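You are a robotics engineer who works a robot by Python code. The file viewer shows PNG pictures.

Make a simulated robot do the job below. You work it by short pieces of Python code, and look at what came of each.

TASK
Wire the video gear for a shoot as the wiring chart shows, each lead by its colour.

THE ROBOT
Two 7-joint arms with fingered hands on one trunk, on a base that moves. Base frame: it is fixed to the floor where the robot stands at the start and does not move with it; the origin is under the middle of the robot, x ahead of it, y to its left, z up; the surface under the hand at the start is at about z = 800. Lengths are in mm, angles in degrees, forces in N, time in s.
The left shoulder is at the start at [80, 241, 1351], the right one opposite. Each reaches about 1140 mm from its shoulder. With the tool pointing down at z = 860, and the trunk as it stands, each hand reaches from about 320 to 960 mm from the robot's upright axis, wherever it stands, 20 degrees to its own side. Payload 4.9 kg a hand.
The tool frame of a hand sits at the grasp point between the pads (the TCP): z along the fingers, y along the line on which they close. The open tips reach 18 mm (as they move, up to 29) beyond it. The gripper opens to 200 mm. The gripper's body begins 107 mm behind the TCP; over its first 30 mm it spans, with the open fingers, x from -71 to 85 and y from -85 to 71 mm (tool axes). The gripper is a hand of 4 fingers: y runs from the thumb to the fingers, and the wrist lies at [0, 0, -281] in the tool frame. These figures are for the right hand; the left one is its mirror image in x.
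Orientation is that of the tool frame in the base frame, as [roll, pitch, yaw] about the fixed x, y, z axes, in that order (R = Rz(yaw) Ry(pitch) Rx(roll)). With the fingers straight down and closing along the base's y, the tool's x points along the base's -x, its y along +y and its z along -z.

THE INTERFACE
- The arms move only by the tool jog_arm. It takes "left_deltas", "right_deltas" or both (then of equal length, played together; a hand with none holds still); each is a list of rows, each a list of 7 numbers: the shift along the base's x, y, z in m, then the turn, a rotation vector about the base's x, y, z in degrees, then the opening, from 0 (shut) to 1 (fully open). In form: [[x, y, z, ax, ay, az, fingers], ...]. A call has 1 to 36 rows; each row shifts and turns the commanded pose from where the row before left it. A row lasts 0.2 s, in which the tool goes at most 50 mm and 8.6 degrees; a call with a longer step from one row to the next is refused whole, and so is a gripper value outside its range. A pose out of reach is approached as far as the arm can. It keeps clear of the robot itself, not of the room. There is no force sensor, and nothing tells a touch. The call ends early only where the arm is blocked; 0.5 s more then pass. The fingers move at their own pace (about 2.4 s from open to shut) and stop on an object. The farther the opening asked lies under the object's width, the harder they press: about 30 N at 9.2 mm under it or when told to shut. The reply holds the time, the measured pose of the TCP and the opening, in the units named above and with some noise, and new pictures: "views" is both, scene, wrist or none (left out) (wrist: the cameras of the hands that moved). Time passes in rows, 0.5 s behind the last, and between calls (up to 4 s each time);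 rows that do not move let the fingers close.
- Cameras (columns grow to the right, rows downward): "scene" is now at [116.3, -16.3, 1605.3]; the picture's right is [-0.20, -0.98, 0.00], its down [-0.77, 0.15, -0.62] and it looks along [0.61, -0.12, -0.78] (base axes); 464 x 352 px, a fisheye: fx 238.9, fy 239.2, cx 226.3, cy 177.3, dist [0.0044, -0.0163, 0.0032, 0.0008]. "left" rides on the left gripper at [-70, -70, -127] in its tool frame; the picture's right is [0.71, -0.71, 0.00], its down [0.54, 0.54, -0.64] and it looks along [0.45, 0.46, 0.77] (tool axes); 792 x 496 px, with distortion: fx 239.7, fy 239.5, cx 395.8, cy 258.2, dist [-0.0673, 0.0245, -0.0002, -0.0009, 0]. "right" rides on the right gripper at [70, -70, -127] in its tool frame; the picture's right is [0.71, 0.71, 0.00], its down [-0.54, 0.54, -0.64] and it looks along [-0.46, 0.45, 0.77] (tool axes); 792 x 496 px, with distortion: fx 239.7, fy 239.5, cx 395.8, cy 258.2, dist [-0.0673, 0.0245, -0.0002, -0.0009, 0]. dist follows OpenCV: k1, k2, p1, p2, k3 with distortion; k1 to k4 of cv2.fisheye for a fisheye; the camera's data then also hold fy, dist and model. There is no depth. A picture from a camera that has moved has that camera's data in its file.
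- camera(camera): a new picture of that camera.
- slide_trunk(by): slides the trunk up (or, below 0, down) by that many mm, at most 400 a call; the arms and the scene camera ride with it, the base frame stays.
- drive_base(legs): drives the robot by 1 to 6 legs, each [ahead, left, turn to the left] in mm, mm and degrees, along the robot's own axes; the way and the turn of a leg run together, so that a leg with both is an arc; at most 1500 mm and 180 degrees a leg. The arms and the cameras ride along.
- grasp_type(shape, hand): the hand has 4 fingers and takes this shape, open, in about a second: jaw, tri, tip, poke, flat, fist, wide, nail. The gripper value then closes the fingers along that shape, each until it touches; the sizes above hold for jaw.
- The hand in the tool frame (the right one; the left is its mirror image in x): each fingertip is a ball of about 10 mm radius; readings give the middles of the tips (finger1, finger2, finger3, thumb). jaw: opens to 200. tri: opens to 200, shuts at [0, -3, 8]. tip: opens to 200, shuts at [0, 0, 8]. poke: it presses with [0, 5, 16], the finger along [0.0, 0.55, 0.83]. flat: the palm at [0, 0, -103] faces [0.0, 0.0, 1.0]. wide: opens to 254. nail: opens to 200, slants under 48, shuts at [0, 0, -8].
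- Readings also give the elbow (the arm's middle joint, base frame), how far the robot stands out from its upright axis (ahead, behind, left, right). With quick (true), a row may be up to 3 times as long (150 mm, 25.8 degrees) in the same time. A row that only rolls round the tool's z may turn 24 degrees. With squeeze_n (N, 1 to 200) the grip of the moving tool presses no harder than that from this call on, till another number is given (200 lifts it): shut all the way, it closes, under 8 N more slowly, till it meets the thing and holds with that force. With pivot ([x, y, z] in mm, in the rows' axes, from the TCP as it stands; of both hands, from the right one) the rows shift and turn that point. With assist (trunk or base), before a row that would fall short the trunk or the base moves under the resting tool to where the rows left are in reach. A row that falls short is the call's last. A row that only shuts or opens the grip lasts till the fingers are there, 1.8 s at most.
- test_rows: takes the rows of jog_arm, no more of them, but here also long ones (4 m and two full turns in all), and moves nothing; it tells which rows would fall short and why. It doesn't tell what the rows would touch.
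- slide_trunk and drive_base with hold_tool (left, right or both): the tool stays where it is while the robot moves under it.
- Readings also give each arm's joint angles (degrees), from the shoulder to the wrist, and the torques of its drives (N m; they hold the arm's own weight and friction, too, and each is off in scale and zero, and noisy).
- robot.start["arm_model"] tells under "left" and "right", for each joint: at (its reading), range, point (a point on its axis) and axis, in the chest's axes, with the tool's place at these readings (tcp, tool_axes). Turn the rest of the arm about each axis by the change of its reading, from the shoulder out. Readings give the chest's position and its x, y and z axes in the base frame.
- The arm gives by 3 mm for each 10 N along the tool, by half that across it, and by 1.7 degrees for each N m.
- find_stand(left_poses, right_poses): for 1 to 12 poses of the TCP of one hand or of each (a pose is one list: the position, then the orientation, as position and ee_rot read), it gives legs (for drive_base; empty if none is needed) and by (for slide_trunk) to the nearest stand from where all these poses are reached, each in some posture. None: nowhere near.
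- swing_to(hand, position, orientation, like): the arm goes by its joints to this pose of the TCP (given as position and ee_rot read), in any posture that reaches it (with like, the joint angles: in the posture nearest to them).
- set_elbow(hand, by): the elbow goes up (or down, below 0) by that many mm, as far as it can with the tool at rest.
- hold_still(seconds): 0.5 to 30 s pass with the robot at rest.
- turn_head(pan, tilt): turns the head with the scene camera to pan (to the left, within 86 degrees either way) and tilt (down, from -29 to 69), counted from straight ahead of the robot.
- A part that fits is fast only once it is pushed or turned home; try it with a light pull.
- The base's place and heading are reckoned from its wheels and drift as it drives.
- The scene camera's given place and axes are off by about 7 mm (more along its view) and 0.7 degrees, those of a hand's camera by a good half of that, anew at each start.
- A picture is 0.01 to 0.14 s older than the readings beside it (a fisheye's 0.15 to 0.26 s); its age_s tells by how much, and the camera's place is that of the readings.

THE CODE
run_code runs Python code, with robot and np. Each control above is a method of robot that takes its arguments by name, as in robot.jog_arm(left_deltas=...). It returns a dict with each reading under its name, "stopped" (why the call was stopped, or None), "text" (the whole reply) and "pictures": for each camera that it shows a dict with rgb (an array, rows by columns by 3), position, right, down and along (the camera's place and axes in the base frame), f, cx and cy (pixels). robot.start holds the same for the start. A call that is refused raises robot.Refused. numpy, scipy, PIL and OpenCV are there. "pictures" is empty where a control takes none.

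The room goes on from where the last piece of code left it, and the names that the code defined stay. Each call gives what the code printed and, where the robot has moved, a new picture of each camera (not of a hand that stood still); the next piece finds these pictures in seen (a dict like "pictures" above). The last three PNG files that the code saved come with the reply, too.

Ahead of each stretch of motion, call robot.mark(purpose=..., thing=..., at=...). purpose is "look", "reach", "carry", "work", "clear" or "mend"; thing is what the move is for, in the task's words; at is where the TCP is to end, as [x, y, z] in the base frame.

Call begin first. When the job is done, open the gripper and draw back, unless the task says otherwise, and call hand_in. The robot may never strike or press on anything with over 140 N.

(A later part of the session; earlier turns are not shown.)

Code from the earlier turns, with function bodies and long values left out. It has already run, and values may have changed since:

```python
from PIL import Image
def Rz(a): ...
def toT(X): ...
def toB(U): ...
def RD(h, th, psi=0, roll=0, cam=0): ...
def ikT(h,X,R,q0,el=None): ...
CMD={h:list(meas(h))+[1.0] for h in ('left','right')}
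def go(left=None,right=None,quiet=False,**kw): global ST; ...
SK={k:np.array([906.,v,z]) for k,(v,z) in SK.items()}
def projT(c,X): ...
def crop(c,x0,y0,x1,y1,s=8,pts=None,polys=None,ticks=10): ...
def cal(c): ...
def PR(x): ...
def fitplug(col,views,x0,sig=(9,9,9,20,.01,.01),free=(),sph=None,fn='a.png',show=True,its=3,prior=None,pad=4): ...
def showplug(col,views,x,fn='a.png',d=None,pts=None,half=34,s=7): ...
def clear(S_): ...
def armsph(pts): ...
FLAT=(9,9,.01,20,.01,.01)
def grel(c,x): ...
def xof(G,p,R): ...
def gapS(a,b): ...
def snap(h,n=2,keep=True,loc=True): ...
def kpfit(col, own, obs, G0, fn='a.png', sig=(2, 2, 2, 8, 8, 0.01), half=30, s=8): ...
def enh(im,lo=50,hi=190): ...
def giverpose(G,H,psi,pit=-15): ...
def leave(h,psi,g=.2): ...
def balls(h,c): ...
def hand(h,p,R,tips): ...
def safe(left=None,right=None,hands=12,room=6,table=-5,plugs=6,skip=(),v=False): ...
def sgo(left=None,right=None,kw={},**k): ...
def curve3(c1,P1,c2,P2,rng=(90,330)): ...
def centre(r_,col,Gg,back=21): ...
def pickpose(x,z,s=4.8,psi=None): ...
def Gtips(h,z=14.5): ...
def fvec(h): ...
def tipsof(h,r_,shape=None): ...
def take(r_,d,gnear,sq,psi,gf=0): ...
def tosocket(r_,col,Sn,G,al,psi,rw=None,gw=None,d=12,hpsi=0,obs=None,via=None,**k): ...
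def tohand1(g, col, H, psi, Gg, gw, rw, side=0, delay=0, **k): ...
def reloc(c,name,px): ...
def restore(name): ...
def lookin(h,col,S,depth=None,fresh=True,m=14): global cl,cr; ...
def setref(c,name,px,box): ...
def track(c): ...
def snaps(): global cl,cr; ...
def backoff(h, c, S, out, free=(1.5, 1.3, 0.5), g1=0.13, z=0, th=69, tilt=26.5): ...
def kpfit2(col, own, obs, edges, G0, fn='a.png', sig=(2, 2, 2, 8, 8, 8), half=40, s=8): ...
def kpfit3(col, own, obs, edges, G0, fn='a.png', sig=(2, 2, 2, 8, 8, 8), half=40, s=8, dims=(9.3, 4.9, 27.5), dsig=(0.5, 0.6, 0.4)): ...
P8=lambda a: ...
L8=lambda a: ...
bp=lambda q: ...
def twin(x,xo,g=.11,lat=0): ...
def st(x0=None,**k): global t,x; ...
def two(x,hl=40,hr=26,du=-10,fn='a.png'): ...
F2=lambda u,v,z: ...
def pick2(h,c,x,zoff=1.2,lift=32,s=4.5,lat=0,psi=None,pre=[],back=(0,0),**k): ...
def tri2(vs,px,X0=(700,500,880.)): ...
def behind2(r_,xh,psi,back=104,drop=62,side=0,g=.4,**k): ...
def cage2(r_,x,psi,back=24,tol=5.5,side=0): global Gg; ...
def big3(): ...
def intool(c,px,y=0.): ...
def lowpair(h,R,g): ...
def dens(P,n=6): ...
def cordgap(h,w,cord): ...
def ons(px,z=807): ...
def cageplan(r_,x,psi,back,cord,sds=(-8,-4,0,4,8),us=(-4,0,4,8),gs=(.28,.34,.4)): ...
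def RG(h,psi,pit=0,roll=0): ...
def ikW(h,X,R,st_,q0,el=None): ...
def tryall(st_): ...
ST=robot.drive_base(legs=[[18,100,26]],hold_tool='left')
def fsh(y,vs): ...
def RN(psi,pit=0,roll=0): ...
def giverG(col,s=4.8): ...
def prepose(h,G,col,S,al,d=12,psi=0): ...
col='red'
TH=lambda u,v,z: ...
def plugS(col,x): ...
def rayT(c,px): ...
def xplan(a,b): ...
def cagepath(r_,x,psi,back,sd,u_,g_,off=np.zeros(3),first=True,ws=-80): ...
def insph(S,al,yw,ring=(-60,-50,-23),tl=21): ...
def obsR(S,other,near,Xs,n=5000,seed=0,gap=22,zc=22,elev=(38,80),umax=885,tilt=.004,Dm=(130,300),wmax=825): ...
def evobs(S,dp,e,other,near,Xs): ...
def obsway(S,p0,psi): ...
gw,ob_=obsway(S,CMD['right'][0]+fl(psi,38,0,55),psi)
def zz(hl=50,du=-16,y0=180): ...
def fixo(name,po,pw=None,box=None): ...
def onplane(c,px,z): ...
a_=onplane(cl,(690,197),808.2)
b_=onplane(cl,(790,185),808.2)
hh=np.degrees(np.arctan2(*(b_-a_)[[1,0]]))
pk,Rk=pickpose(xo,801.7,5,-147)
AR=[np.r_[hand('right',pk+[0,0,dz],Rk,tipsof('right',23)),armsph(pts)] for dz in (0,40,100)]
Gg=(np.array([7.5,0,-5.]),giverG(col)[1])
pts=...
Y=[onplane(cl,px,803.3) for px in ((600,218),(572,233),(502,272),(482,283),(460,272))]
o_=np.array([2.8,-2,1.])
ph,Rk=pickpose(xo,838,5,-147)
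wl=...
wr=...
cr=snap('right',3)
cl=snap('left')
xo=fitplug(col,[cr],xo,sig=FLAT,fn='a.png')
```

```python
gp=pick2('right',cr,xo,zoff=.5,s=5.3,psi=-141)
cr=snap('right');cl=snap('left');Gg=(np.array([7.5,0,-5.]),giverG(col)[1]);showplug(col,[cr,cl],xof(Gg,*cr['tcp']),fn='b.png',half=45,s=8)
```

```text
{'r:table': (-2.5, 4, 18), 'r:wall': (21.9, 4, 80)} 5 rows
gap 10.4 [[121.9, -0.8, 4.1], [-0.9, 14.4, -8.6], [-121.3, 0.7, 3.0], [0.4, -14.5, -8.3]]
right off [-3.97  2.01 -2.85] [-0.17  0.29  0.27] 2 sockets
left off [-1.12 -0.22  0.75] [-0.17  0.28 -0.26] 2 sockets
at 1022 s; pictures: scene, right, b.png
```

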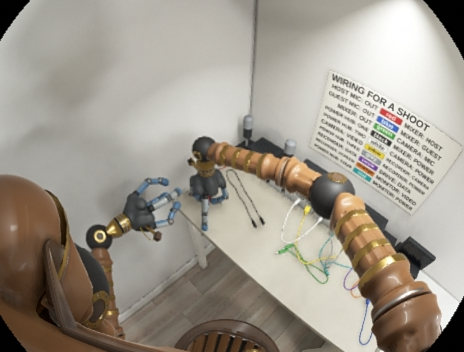

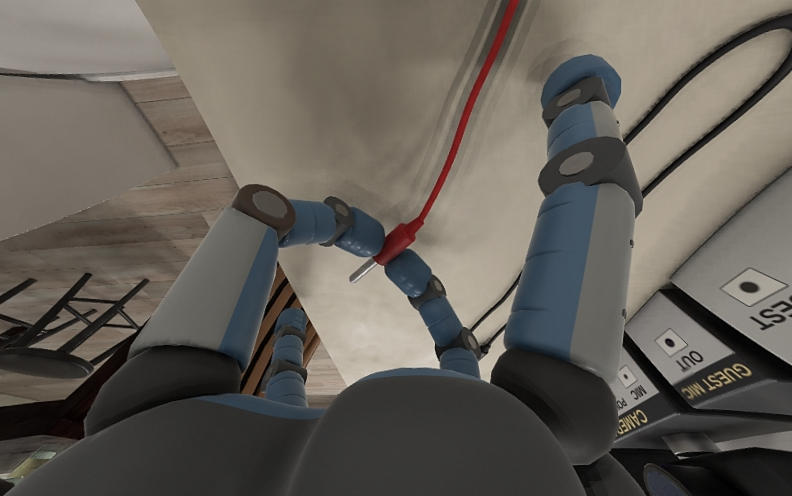

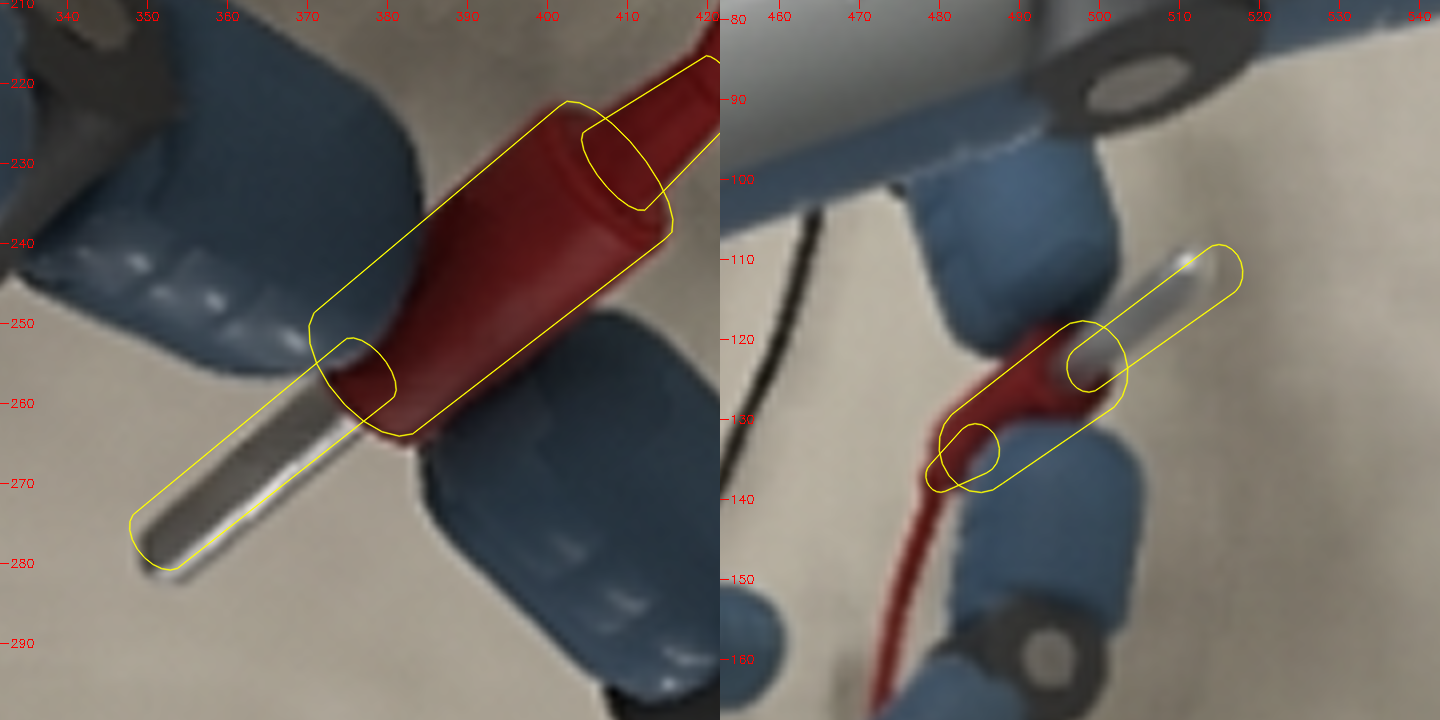

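```python
H=np.array([770,590,998.]);psi=8
gw=[((652,600,885),RN(-137),0,16),((672,588,940),RN(-108),0,16,7),((702,578,988),RN(-58),0,16,7),((738,582,1018),RN(-16,-4),0,16,7)]
rw=[((555,560,955),RD('left',76,6,0,90),.4,26,5)]
xh=tohand1('right',col,H,psi,Gg,gw,rw,side=-70,delay=16,hands=10);print(xh,ST['left_joint angles'],toT(ST['left_elbow']),ST['right_joint angles'])
showplug(col,[cr,cl],xh,'a.png',half=40,s=8)
Image.fromarray(enh(crop(cal(cr),330,20,600,300,4),10,200)).save('b.png')
Image.fromarray(enh(crop(cal(cl),280,170,700,400,3),10,230)).save('c.png')
```

```text
{'r:mixer': (11.2, 28, 36), 'b:hands': (14.9, 28, 26, 0)} 29 rows
left off [-0.8   0.78  0.18] [ 0.19  0.18 -0.06] 6 sockets
right off [-1.1   1.41 -3.57] [-0.29 -0.36  0.25] 3 sockets
8.2
[768.86 591.42 994.39   8.16 -14.68  -0.35] [4.4, -26.3, 2.5, 133.8, 39.0, -39.1, 7.6] [ 40.36 250.36 928.9 ] [-15.2, 82.0, -83.7, 34.9, 93.6, -92.9, -23.0]
at 1029 s; pictures: scene, right, left, a.png, b.png, c.png
```

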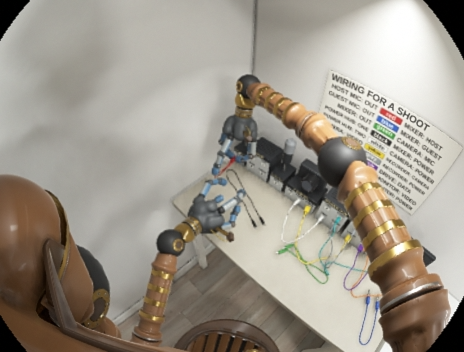

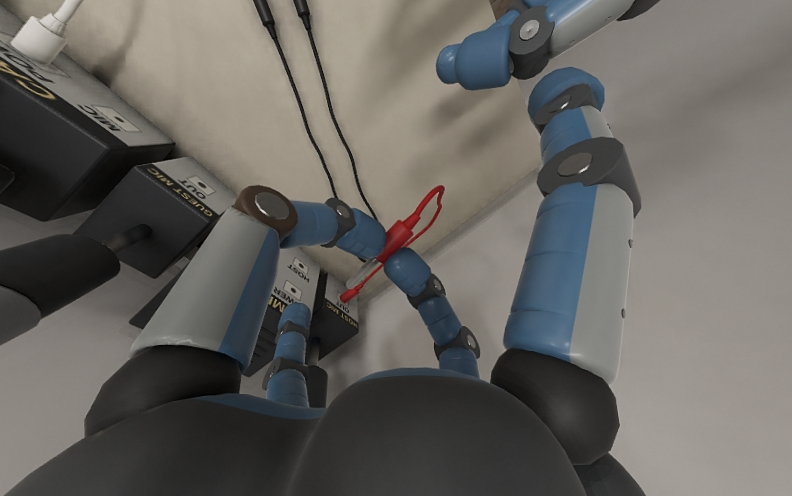

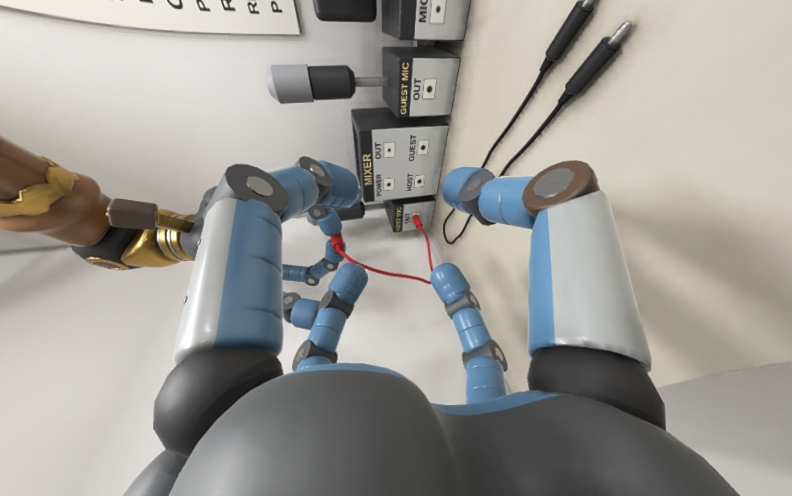

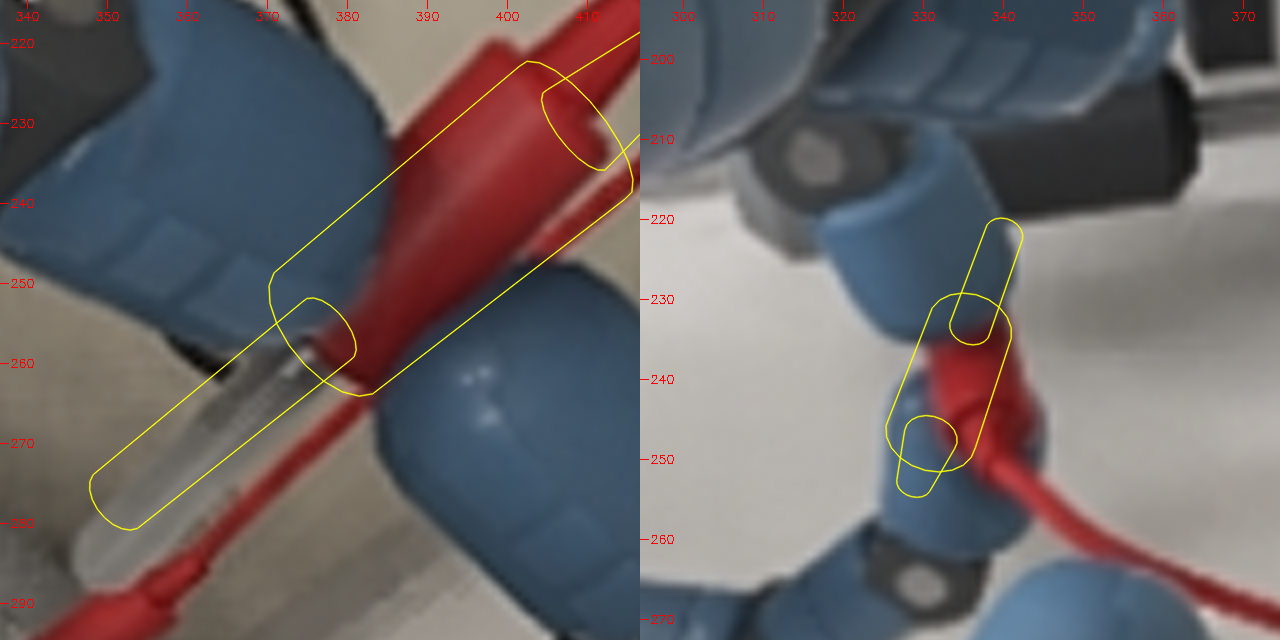

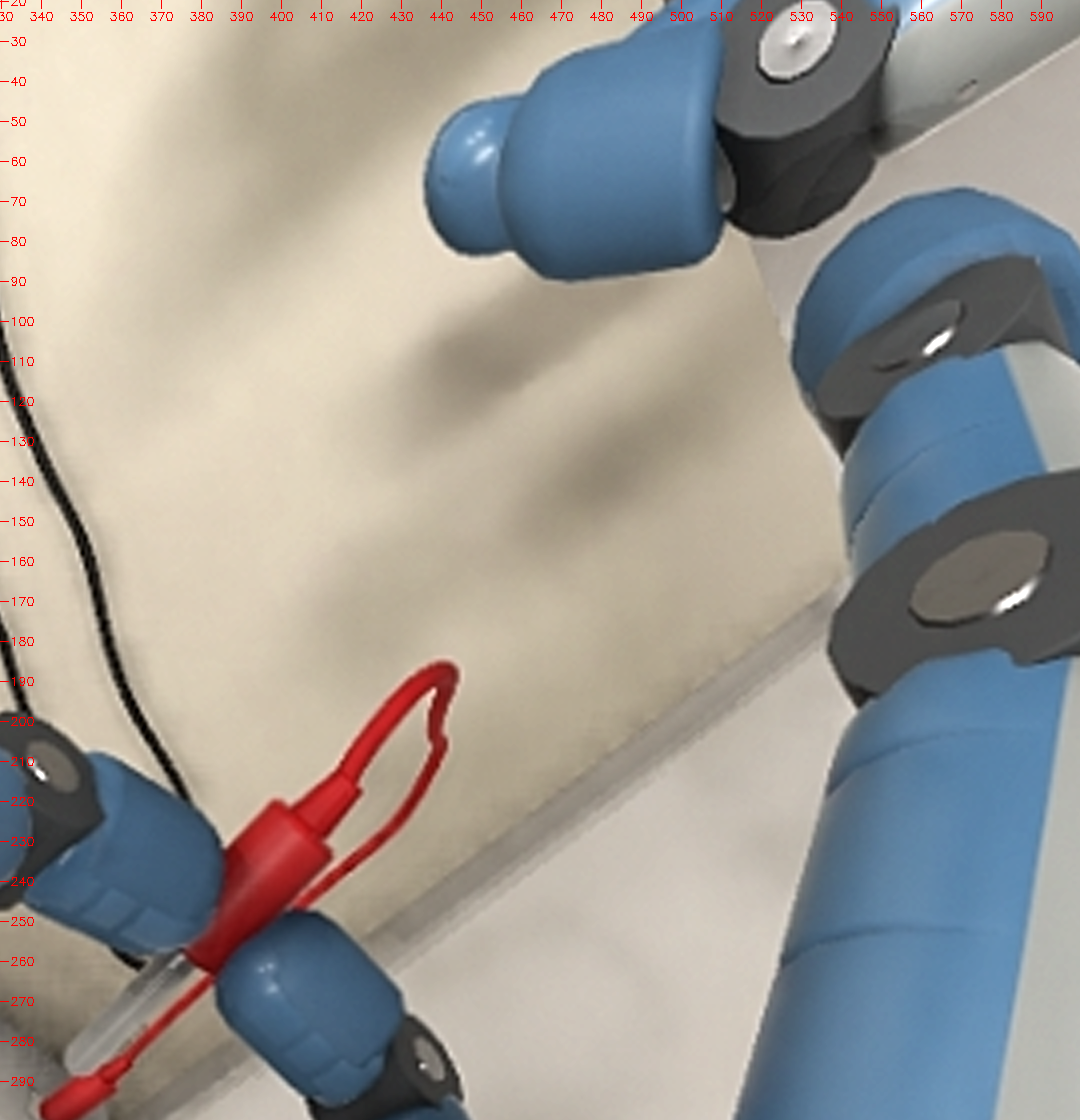

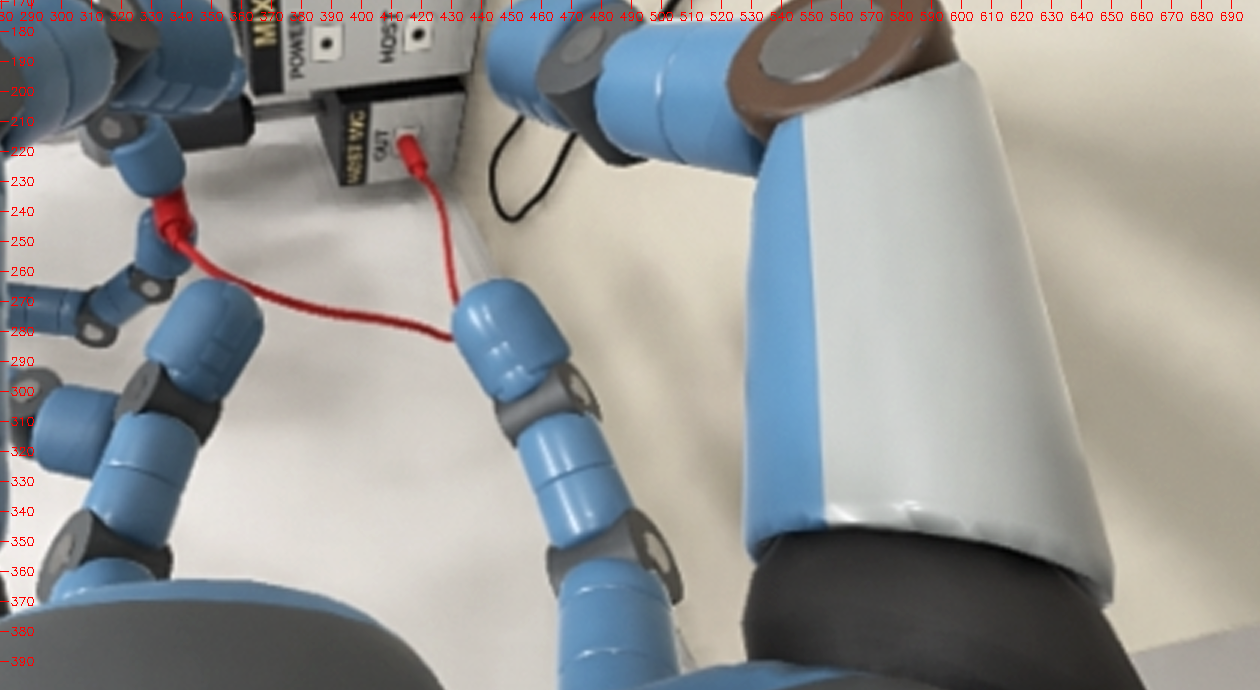

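```python
PRr=[(416.5,215),(421,206),(427,197),(434,189.5),(440,186.5),(442.5,189),(440.5,195),(439,201),(439.5,207),(436,215),(430,224),(420,235),(408,244)]
PLl=[(338.5,250),(343,254),(350,260),(358,263),(368,267.5),(382,272.5),(398,275.5),(412,277.5),(428,282),(436,283),(434,276),(431,268),(429,255),(427,240),(422,229)]
Y=curve3(cr,PRr,cl,PLl,rng=(90,380));print(np.c_[(Y[:,:3]-xh[:3])@Rz(psi),Y[:,3]].round(1))
obs=[(cr,(-28,0,0),(405.3,227.3),.6),(cr,(-39,0,0),(416.5,215.5),.7),(cr,(0,0,0),(376.3,259.5),.8),(cr,(28,0,0),(349.3,285.5),1.),(cl,(-28,0,0),(337.3,245.5),.7),(cl,(-39,0,0),(338.5,249.8),.7)]
x,Gg=kpfit(col,cr,obs,Gg,sig=(3,1.5,3,8,15,.01),half=40,s=8,fn='b.png');print((balls('right',cr)[[1,3]]-x[:3])@PR(x))
x2=fitplug(col,[cr,cl],x,sig=(3,3,3,6,6,.01),fn='a.png');print(x2,x)
```

```text
[[ -23.1    0.8   -6.3    0.1]
 [ -29.    -0.3   -8.7    0.1]
 [ -35.7   -0.2  -12.     0.1]
 [ -42.6    3.   -20.1    0.1]
 [ -48.3   11.4  -35.7    0. ]
 [ -49.6   20.3  -49.2    0.2]
 [ -47.    34.   -73.4    0. ]
 [ -43.    44.5  -88.7    0. ]
 [ -40.    60.7 -110.9    0. ]
 [ -31.5   27.2  -38.3    0.1]
 [ -23.9   21.7  -24.1    0.1]
 [ -14.5   15.2  -10.7    0. ]
 [  20.2   79.8 -137.8    0.2]]
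res [-0.35  0.27  0.07 -0.23 -0.14 -0.48  0.13  0.36  0.03  0.04 -0.21  0.64] plug [770.51 592.02 990.65   8.94   0.89  -0.35] 
 in hand: centre [ 4.89  0.38 -1.81] axis [-96.32   1.19 -26.85] pin end [-35.56   0.88 -13.09] | pin at [811.99 598.54 991.3 ]
[[  6.59  13.44   4.84]
 [  7.4  -13.57   5.56]]
[768.94 592.3  990.28  10.69   1.11  -0.35] [770.51 592.02 990.65   8.94   0.89  -0.35]
at 1029 s; pictures: b.png, a.png
```

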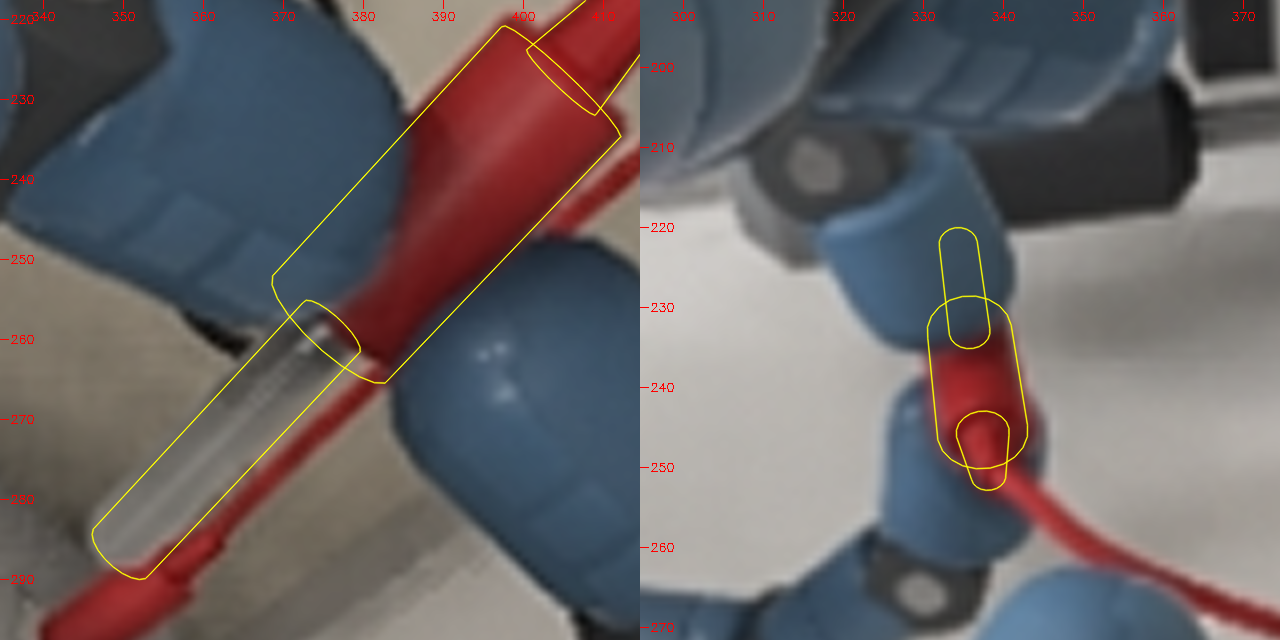

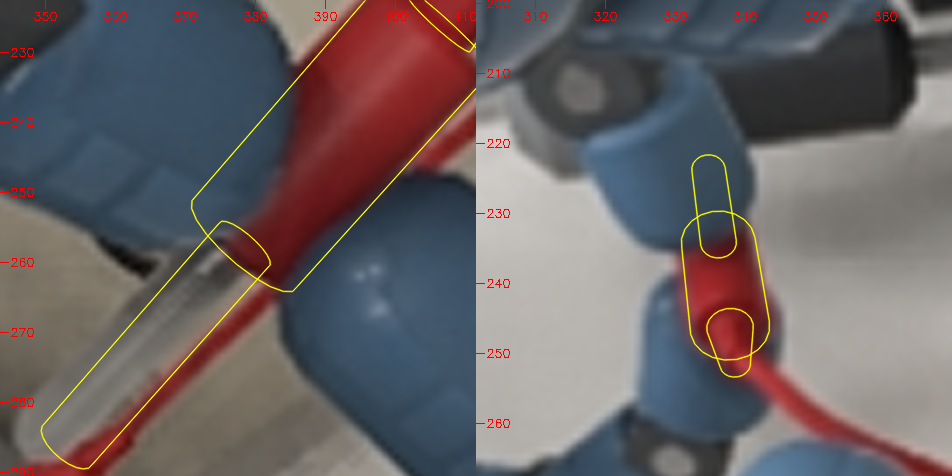

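```python
CORD=xh[:3]+dens([(-23,.8,-5.5),(-29,0,-8),(-35.7,0,-12),(-42.6,3,-20),(-48.3,11.4,-35.7),(-49.6,20.3,-49),(-47,34,-73.4),(-43,44.5,-88.7),(-40,60.7,-111),(-25,75,-135),(20,80,-148)])@Rz(psi).T
best=cageplan('left',x,psi,24.5,CORD,sds=(-4,0,4,8,12,16),us=(-4,0,4,8),gs=(.28,.34,.4))
o_=-cl['off']*[.5,.5,.5]-Rz(psi)[:,0]*.5-[0,0,.3];w=cagepath('left',x,psi,24.5,*best,o_,ws=-70);print(cordgap('left',w,CORD));safe(left=w,hands=-3)
```

```text
[(9, 7, -12, 8, 4, 0.4), (9, 7, -12, 8, 4, 0.34), (9, 7, -12, 8, 4, 0.28), (9, 7, -12, 4, 8, 0.4), (9, 7, -12, 4, 8, 0.34), (9, 7, -12, 4, 8, 0.28), (9, 7, -16, 12, -4, 0.4), (9, 7, -16, 12, -4, 0.34)]
[(60, 60, 18), (62, 62, 18), (59, 59, 18), (59, 59, 18), (57, 57, 36), (43, 43, 36), (30, 30, 36), (21, 21, 36), (15, 15, 36), (11, 11, 36), (10, 10, 36), (11, 10, 38), (10, 8, 40), (12, 7, 41), (15, 7, 43), (13, 6, 44), (15, 6, 44), (17, 6, 45)]
{'b:hands': (0.2, 17, 18, 20)} 18 rows
at 1029 s; pictures: scene
```

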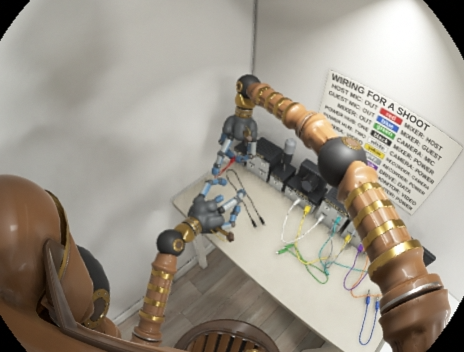

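```python
w=cagepath('left',x,psi,24.5,8,4,.34,o_,ws=-70)
robot.mark(purpose='reach',thing='red plug, from the other hand',at=toB(w[-1][0]).tolist())
sgo(left=w,hands=-3,kw=dict(quiet=True));d=centre('left',col,Gg,24.5);print(d,ST['right_finger_gap'],ST['left_joint angles'],toT(ST['left_elbow']))
```

```text
{'b:hands': (0.2, 17, 18, 20)} 18 rows
left off [ 1.07 -1.03 -0.03] [-0.18  0.14 -0.14] 4 sockets
right off [-0.11  0.71 -4.23] [-0.28 -0.33  0.23] 3 sockets
ring error [0.72 0.43 0.12] [[-26.8, 0.1, 8.1], [0.5, 27.2, 8.0], [26.9, -0.3, 9.0], [0.2, -26.6, 7.7]]
[ 0.01  0.82 -0.2 ] 8.2 [-1.0, -10.8, 10.7, 119.0, 59.6, -31.6, -8.1] [136.41 321.01 900.3 ]
at 1033 s; pictures: scene, left, a.png
```

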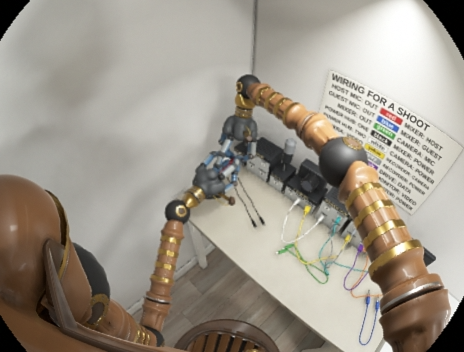

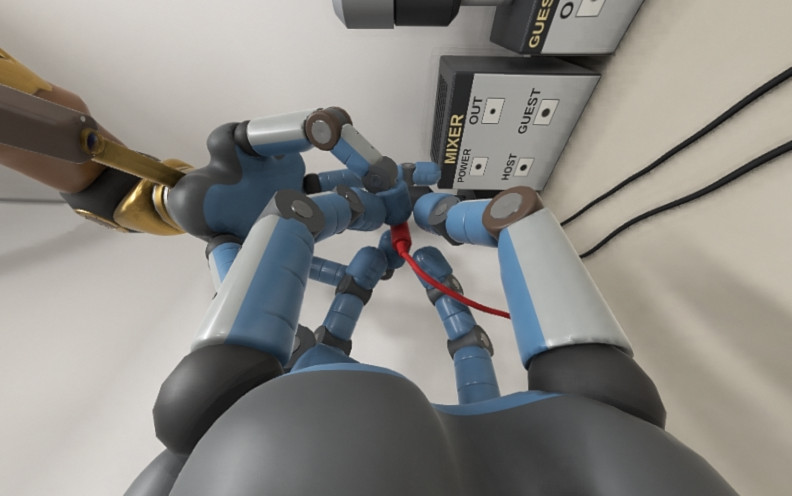

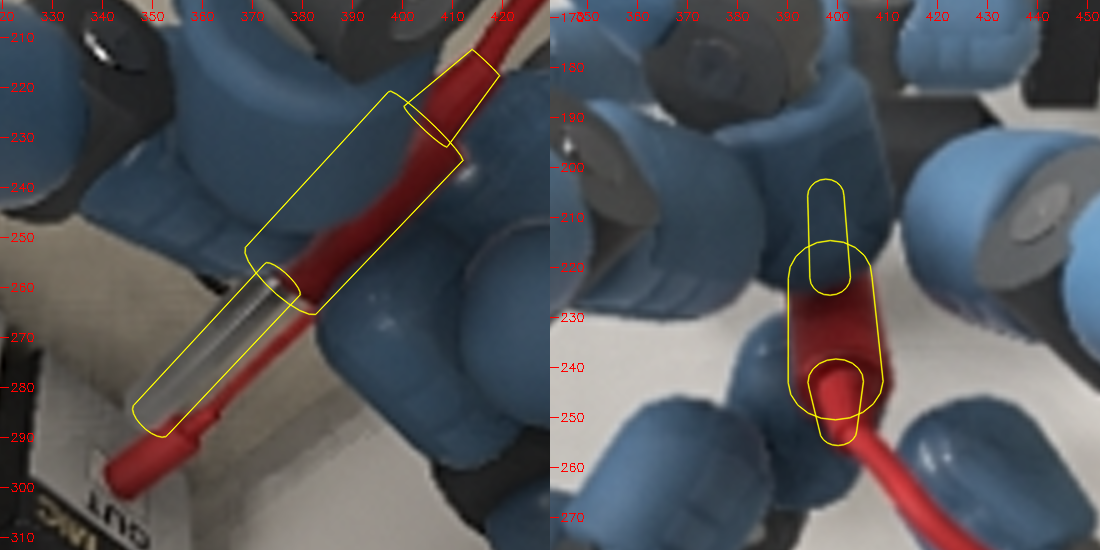

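```python
t=take('left',d*.8+[0,0,-.6],.135,10,psi,0);print(np.hypot(t[:,0],t[:,1]));Gc=Gtips('left',19)
S=Sx=SK['mHOST'];oth=insph(S,12.5,0);near=oth[:len(oth)//3*2];Xs=[S+[-4,0,0],S+[-20,0,4],S+[-32,0,7]]
for dp,e in (((-150,-82,131),(61,28,45)),((-153,-76,127),(61,28,45)),((-158,-82,135),(61,28,45)),((-150,-72,140),(65,26,42))): evobs(S,dp,e,oth,near,Xs)
cl=snap('left');cr=snap('right');showplug(col,[cr,cl],xof(Gc,*cl['tcp']),half=55,s=5)
```

```text
cage [[-23.9, 0.8, 9.1], [-2.2, 15.2, 10.5], [17.7, -0.1, 8.4], [-0.5, -17.1, 7.9]]
[23.91 15.36 17.7  17.11]
(-150, -82, 131) (61, 28, 45) px [108.  75.] mm [2.7 1.6 1.7] cam [ -74. -223.  137.] free 21 4 gap 32 (41, 'lens') [ 24.  62. -83.  82. 102. -59. -93.] 0.0
(-153, -76, 127) (61, 28, 45) px [95. 72.] mm [3.  1.8 1.8] cam [ -77. -217.  133.] free 21 4 gap 24 (45, 'lens') [ 23.  62. -83.  81. 102. -58. -93.] 0.0
(-158, -82, 135) (61, 28, 45) px [85. 62.] mm [3.1 1.9 1.8] cam [ -82. -223.  141.] free 23 4 gap 32 (50, 'lens') [ 24.  62. -82.  83. 101. -59. -92.] 0.0
(-150, -72, 140) (65, 26, 42) px [95. 46.] mm [3.2 2.  1.7] cam [ -68. -208.  155.] free 25 4 gap 30 (45, 'lens') [ 20.  65. -81.  79. 102. -62. -93.] 0.0
left off [-0.25  0.42  1.14] [-0.2  -0.12  0.06] 4 sockets
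right off [-0.02 -0.27 -4.86] [-0.3  -0.33  0.17] 3 sockets
at 1035 s; pictures: scene, left, a.png
```

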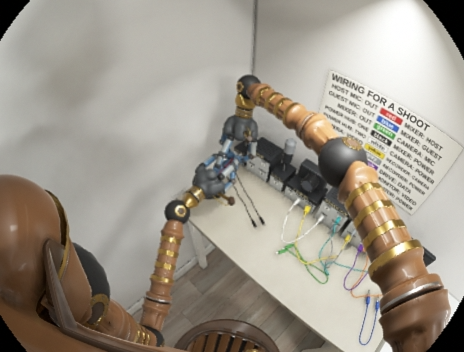

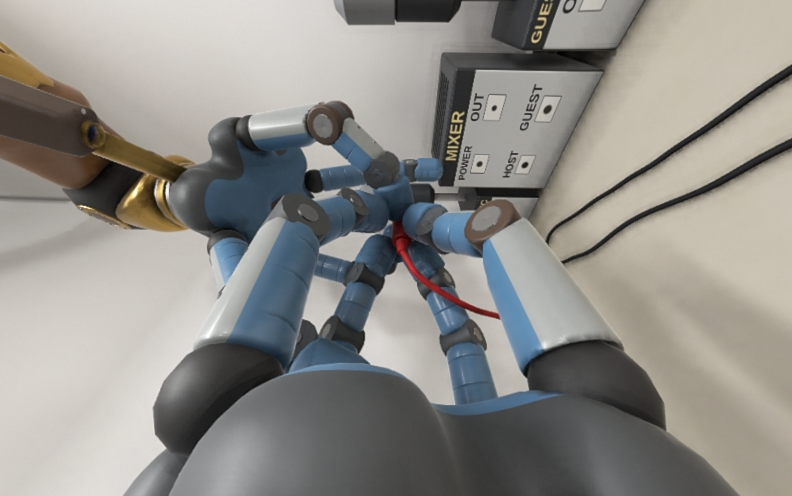

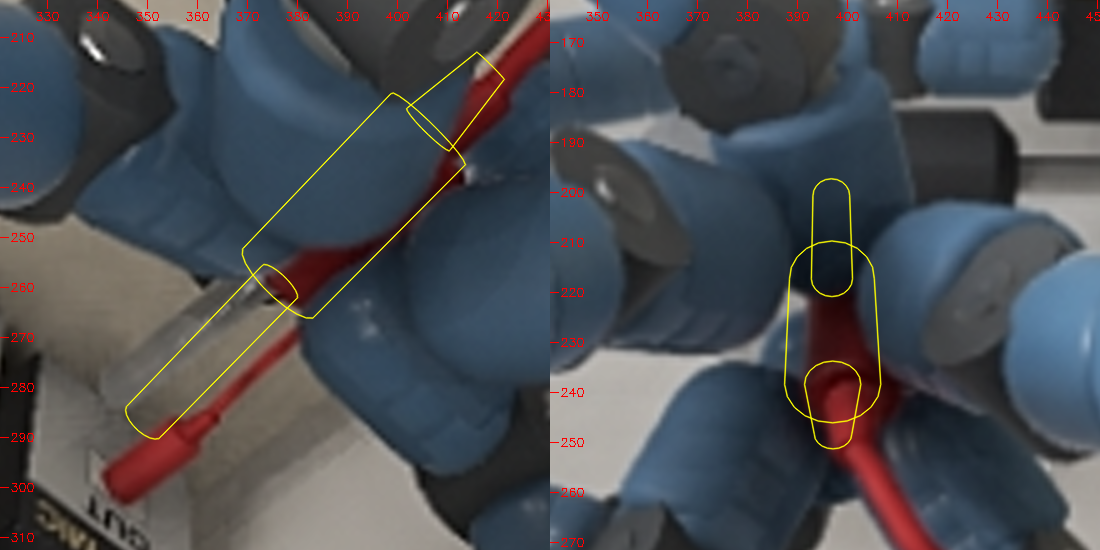

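```python
wl=leave('right',psi);robot.mark(purpose='clear',thing=col+' plug, handed over',at=toB(wl[-1][0]).tolist())
go(right=wl,squeeze_n=200,quiet=True);t=np.array(ST['left_fingertips']);print('cage',t.tolist(),np.hypot(t[:,0],t[:,1]));Gc=Gtips('left',19)
EXCL={'mHOST'}
ok_=np.hypot(t[:,0],t[:,1]);assert ok_.min()>13.5 and ok_.max()<19
gw,ob_=obsway(S,CMD['right'][0],psi)
rw=[(None,None,None)]*3+[((756,596,965),RD('left',86,6,0,90),None,16,4),((784,604,905),RD('left',80,2,0,90),None,20,5)]
x=tosocket('left',col,'mHOST',Gc,12.5,psi,rw=rw,gw=gw,d=9,hpsi=0,via=[-22,0,14],obs=ob_,room=3);T0=np.array(ST['left_joint torques'])
cr=snap('right',10);cl=snap('left',8);zz(70,-30)
```

```text
cage [[-14.2, 0.3, 6.1], [-1.7, 11.7, 9.5], [14.1, 0.5, 6.7], [-0.7, -15.7, 7.8]] [14.2  11.82 14.11 15.72]
Traceback (most recent call last):
  File "code572", line 4, in <module>
    ok_=np.hypot(t[:,0],t[:,1]);assert ok_.min()>13.5 and ok_.max()<19
                                       ^^^^^^^^^^^^^^^^^^^^^^^^^^^^^^^
AssertionError
at 1036 s; pictures: scene, right
```

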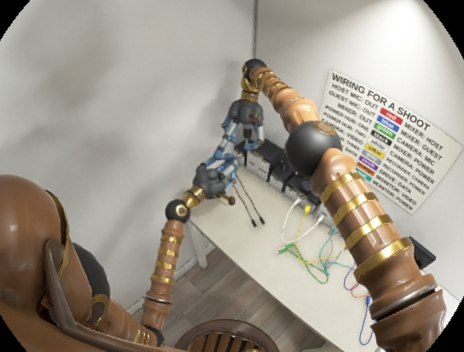

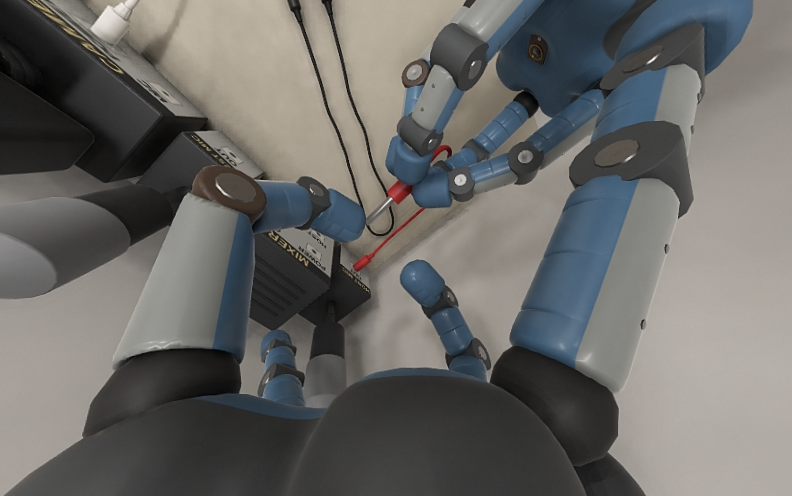

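```python
cl=snap('left',4);cr=snap('right',4);x=fitplug(col,[cr,cl],xof(Gc,*cl['tcp']),sig=(4,3,3,10,10,.01),show=False);G=grel(cl,x);print(x,G[0],G[1][:,0],(balls('left',cl)-x[:3])@PR(x));showplug(col,[cr,cl],x,half=40,s=8)
```

```text
left off [ 1.77 -0.71 -1.18] [-0.25  0.24 -0.17] 3 sockets
right off [ -5.16   2.08 -14.87] [-0.08 -0.23  0.2 ] 3 sockets
[779.15 592.48 979.08 -62.13  66.38  -0.21] [ 6.23 -6.11 25.69] [-0.92  0.38  0.13] [[ 18.53 -21.71   5.23]
 [ 11.85 -12.78  18.39]
 [ -7.23 -14.39  14.38]
 [  0.33 -20.8   -5.22]]
at 1036 s; pictures: a.png
```

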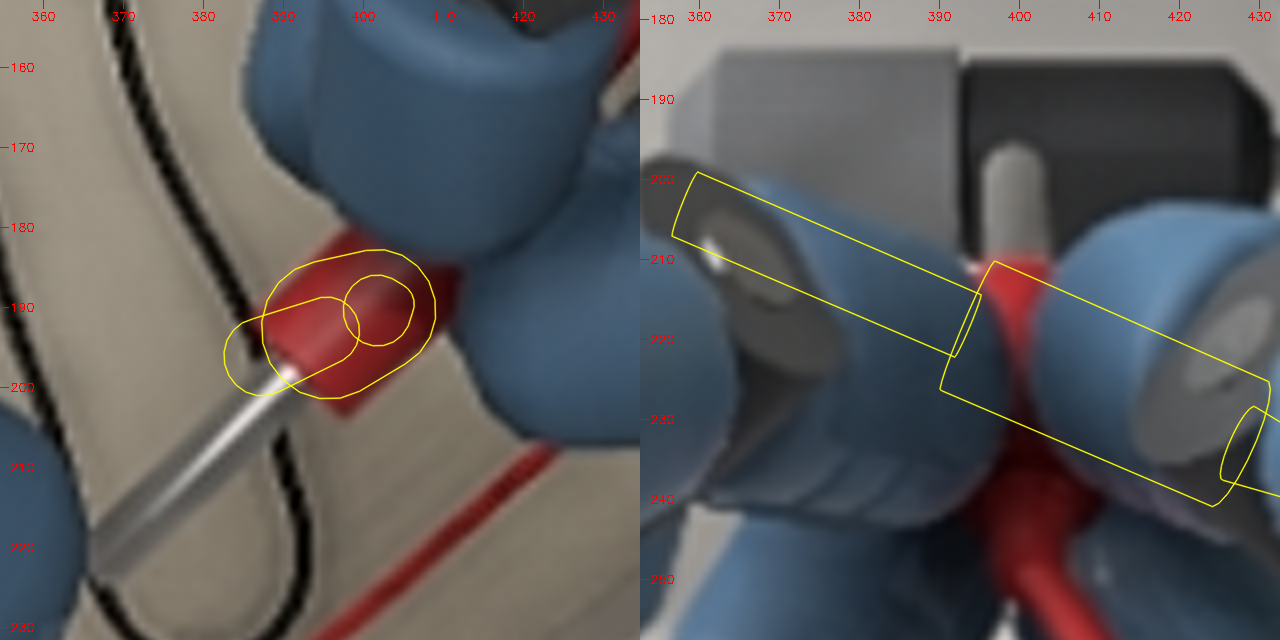

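```python
cr['tcp']=(cr['tcp0'][0]+[0,0,-1],cr['tcp0'][1])
obs=[(cr,(0,0,0),(391.7,197.5),.7),(cl,(24.9,0,0),(399.5,199.5),.6),(cl,(-39,0,0),(401.3,249.5),1.2)]
x,G=kpfit(col,cl,obs,Gc,sig=(3,1.5,1.5,8,8,.01),half=40,s=8,fn='b.png');print((balls('left',cl)-x[:3])@PR(x))
assert abs(G[0][2]-19)<5 and np.hypot(*G[1][:2,0])<.15
gw,ob_=obsway(S,CMD['right'][0],psi)
rw=[(None,None,None)]*3+[((756,596,965),RD('left',86,6,0,90),None,16,4),((784,604,905),RD('left',80,2,0,90),None,20,5)]
x=tosocket('left',col,'mHOST',Gc,12.5,psi,rw=rw,gw=gw,d=10,hpsi=0,via=[-22,0,14],obs=ob_,room=3);T0=np.array(ST['left_joint torques'])
cr=snap('right',10);cl=snap('left',8);zz(70,-30)
```

```text
res [-0.42 -0.03 -0.03  0.24 -0.01  0.31] plug [772.96 588.97 986.85   4.1    0.13  -0.21] 
 in hand: centre [-1.12 -2.52 19.04] axis [-5.06 -4.12 99.79] pin end [-3.25 -4.25 60.95] | pin at [814.85 591.98 986.95]
[[-12.37  -8.08  11.33]
 [-10.08   9.01  10.53]
 [-13.21  12.07  -8.54]
 [-10.7   -9.74  -9.54]]
{'l:table': (8.9, 15, 66)} 16 rows
left pos [841.04 609.75 855.5 ] err [3.07 0.02 1.26] rot [-0.2   0.25  0.02] gap 12.8 q [ -1.4   2.3  12.8  95.7  60.6 -41.8 -17.5] el [232.06 360.2  904.2 ]
right pos [754.58 527.36 961.2 ] err [-2.65  1.07 -9.49] rot [ 0.17 -0.1  -0.1 ] gap 39.3 q [ 23.5  58.5 -79.   82.7  97.  -61.1 -92. ] el [ 770.28  -52.48 1120.  ]
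left off [1.28 0.62 0.92] [-0.13  0.14  0.01] 2 sockets
right off [-3.32  0.16 -9.86] [ 0.21 -0.06 -0.04] 2 sockets
plug [857.49 608.9  849.66  -0.02 -12.64  -0.13] pin-socket [-8.76  0.6   0.78]
[[-14.6, 0.7, 3.9], [-1.7, 11.7, 9.5], [14.1, 0.5, 6.7], [-0.7, -15.7, 7.8]] [2.39, 16.36, 1.72, 12.25, 1.89, 0.66, 0.05]
right off [-3.31  0.18 -9.87] [ 0.21 -0.06 -0.04] 2 sockets
left off [1.35 0.63 0.93] [-0.13  0.14  0.01] 2 sockets
socket px [[92.28 84.81]] [[398.73 197.05]]
at 1041 s; pictures: scene, right, left, a.png, b.png, c.png
```

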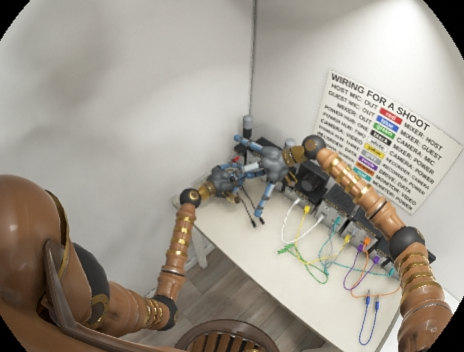

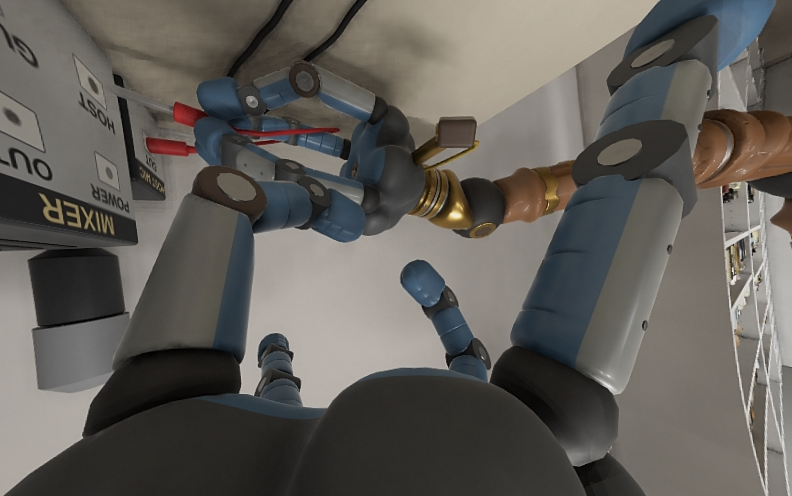

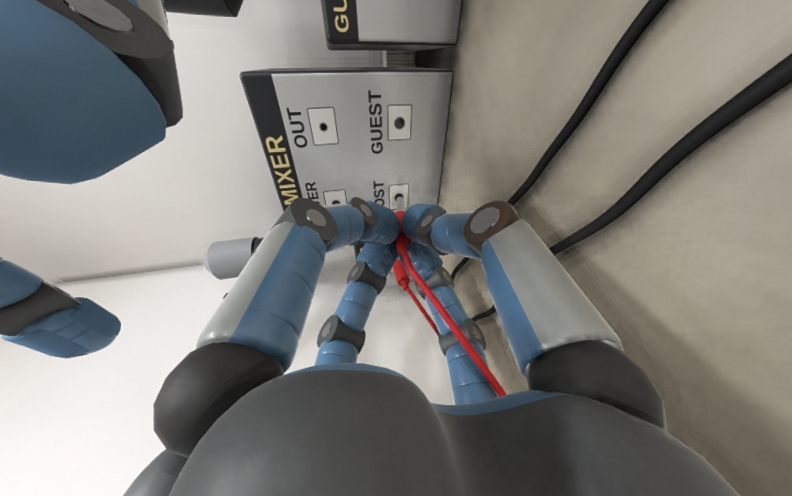

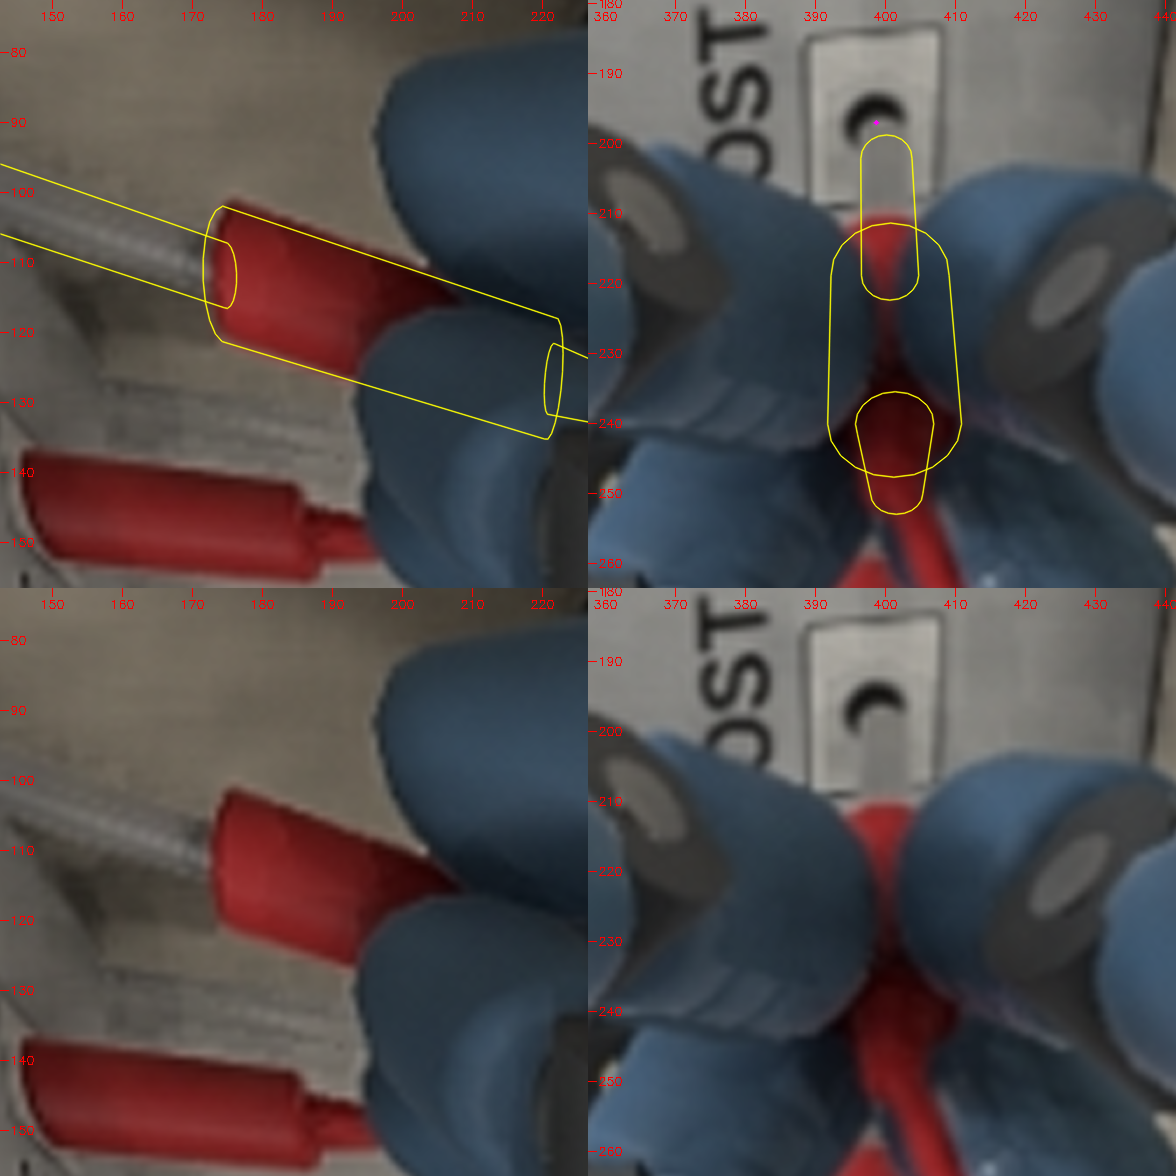

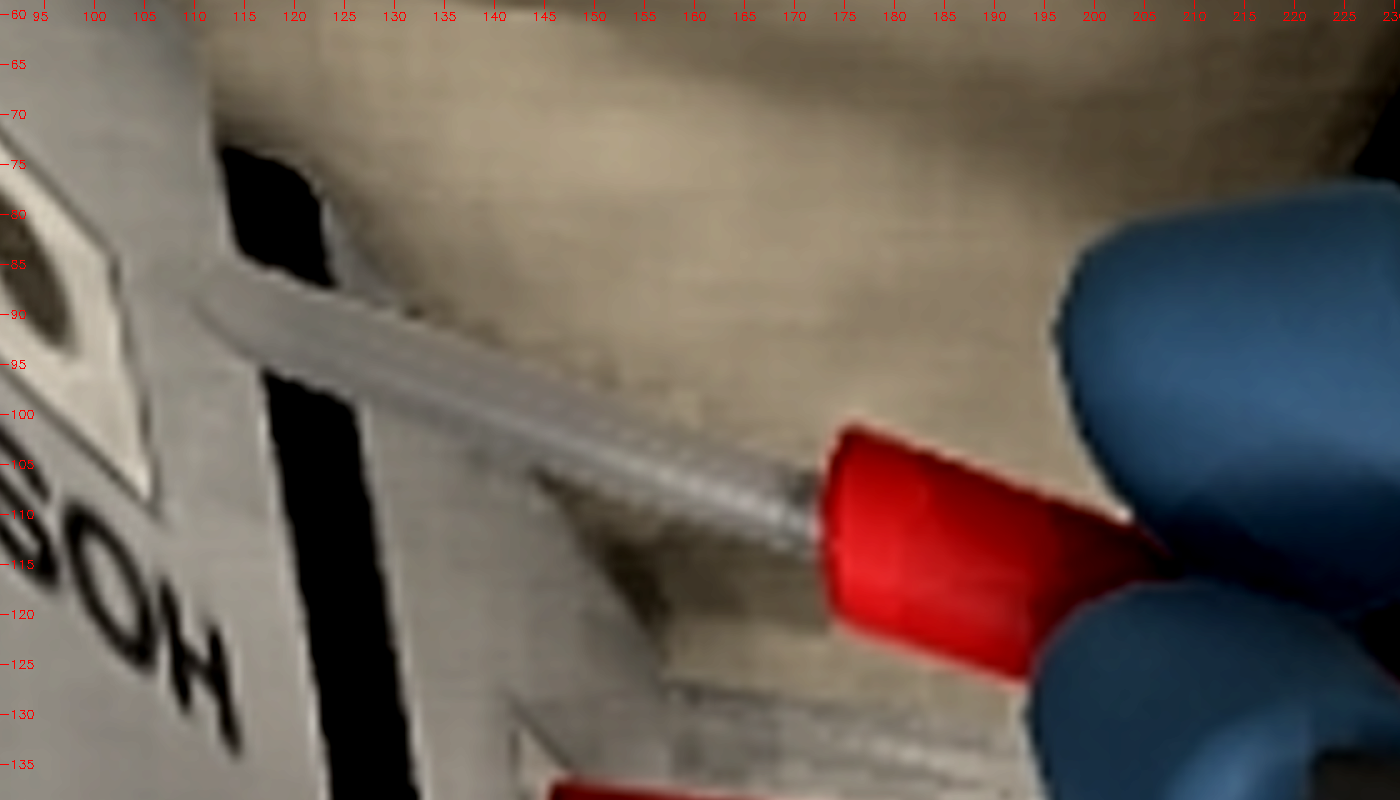

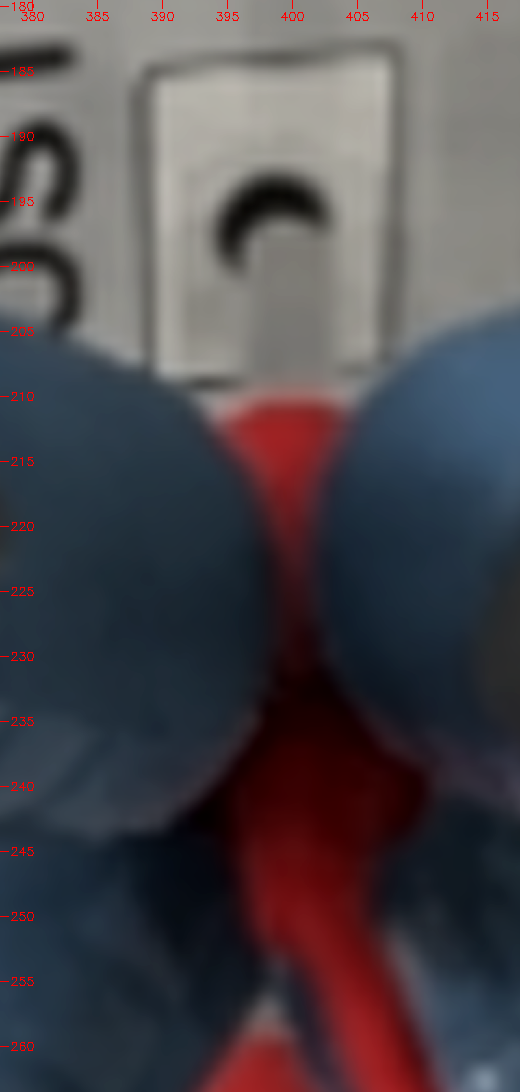

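```python
CMD['right'][0]=CMD['right'][0]+np.array([-2,.5,-9.]);cr=snap('right',10)
Image.fromarray(enh(crop(cal(cr),68,55,138,112,18,ticks=5),75,150)).save('b.png')
Image.fromarray(enh(crop(cal(cl),383,180,417,216,28,ticks=5),60,190)).save('c.png')
Image.fromarray(enh(crop(cal(cr),130,70,380,200,6),20,160)).save('a.png');print(projT(cal(cr),np.array([S])),projT(cal(cl),np.array([S])))
```

```text
right off [-1.32 -0.34 -0.87] [ 0.21 -0.06 -0.04] 2 sockets
[[92.29 84.82]] [[398.73 197.05]]
at 1041 s; pictures: b.png, c.png, a.png
```

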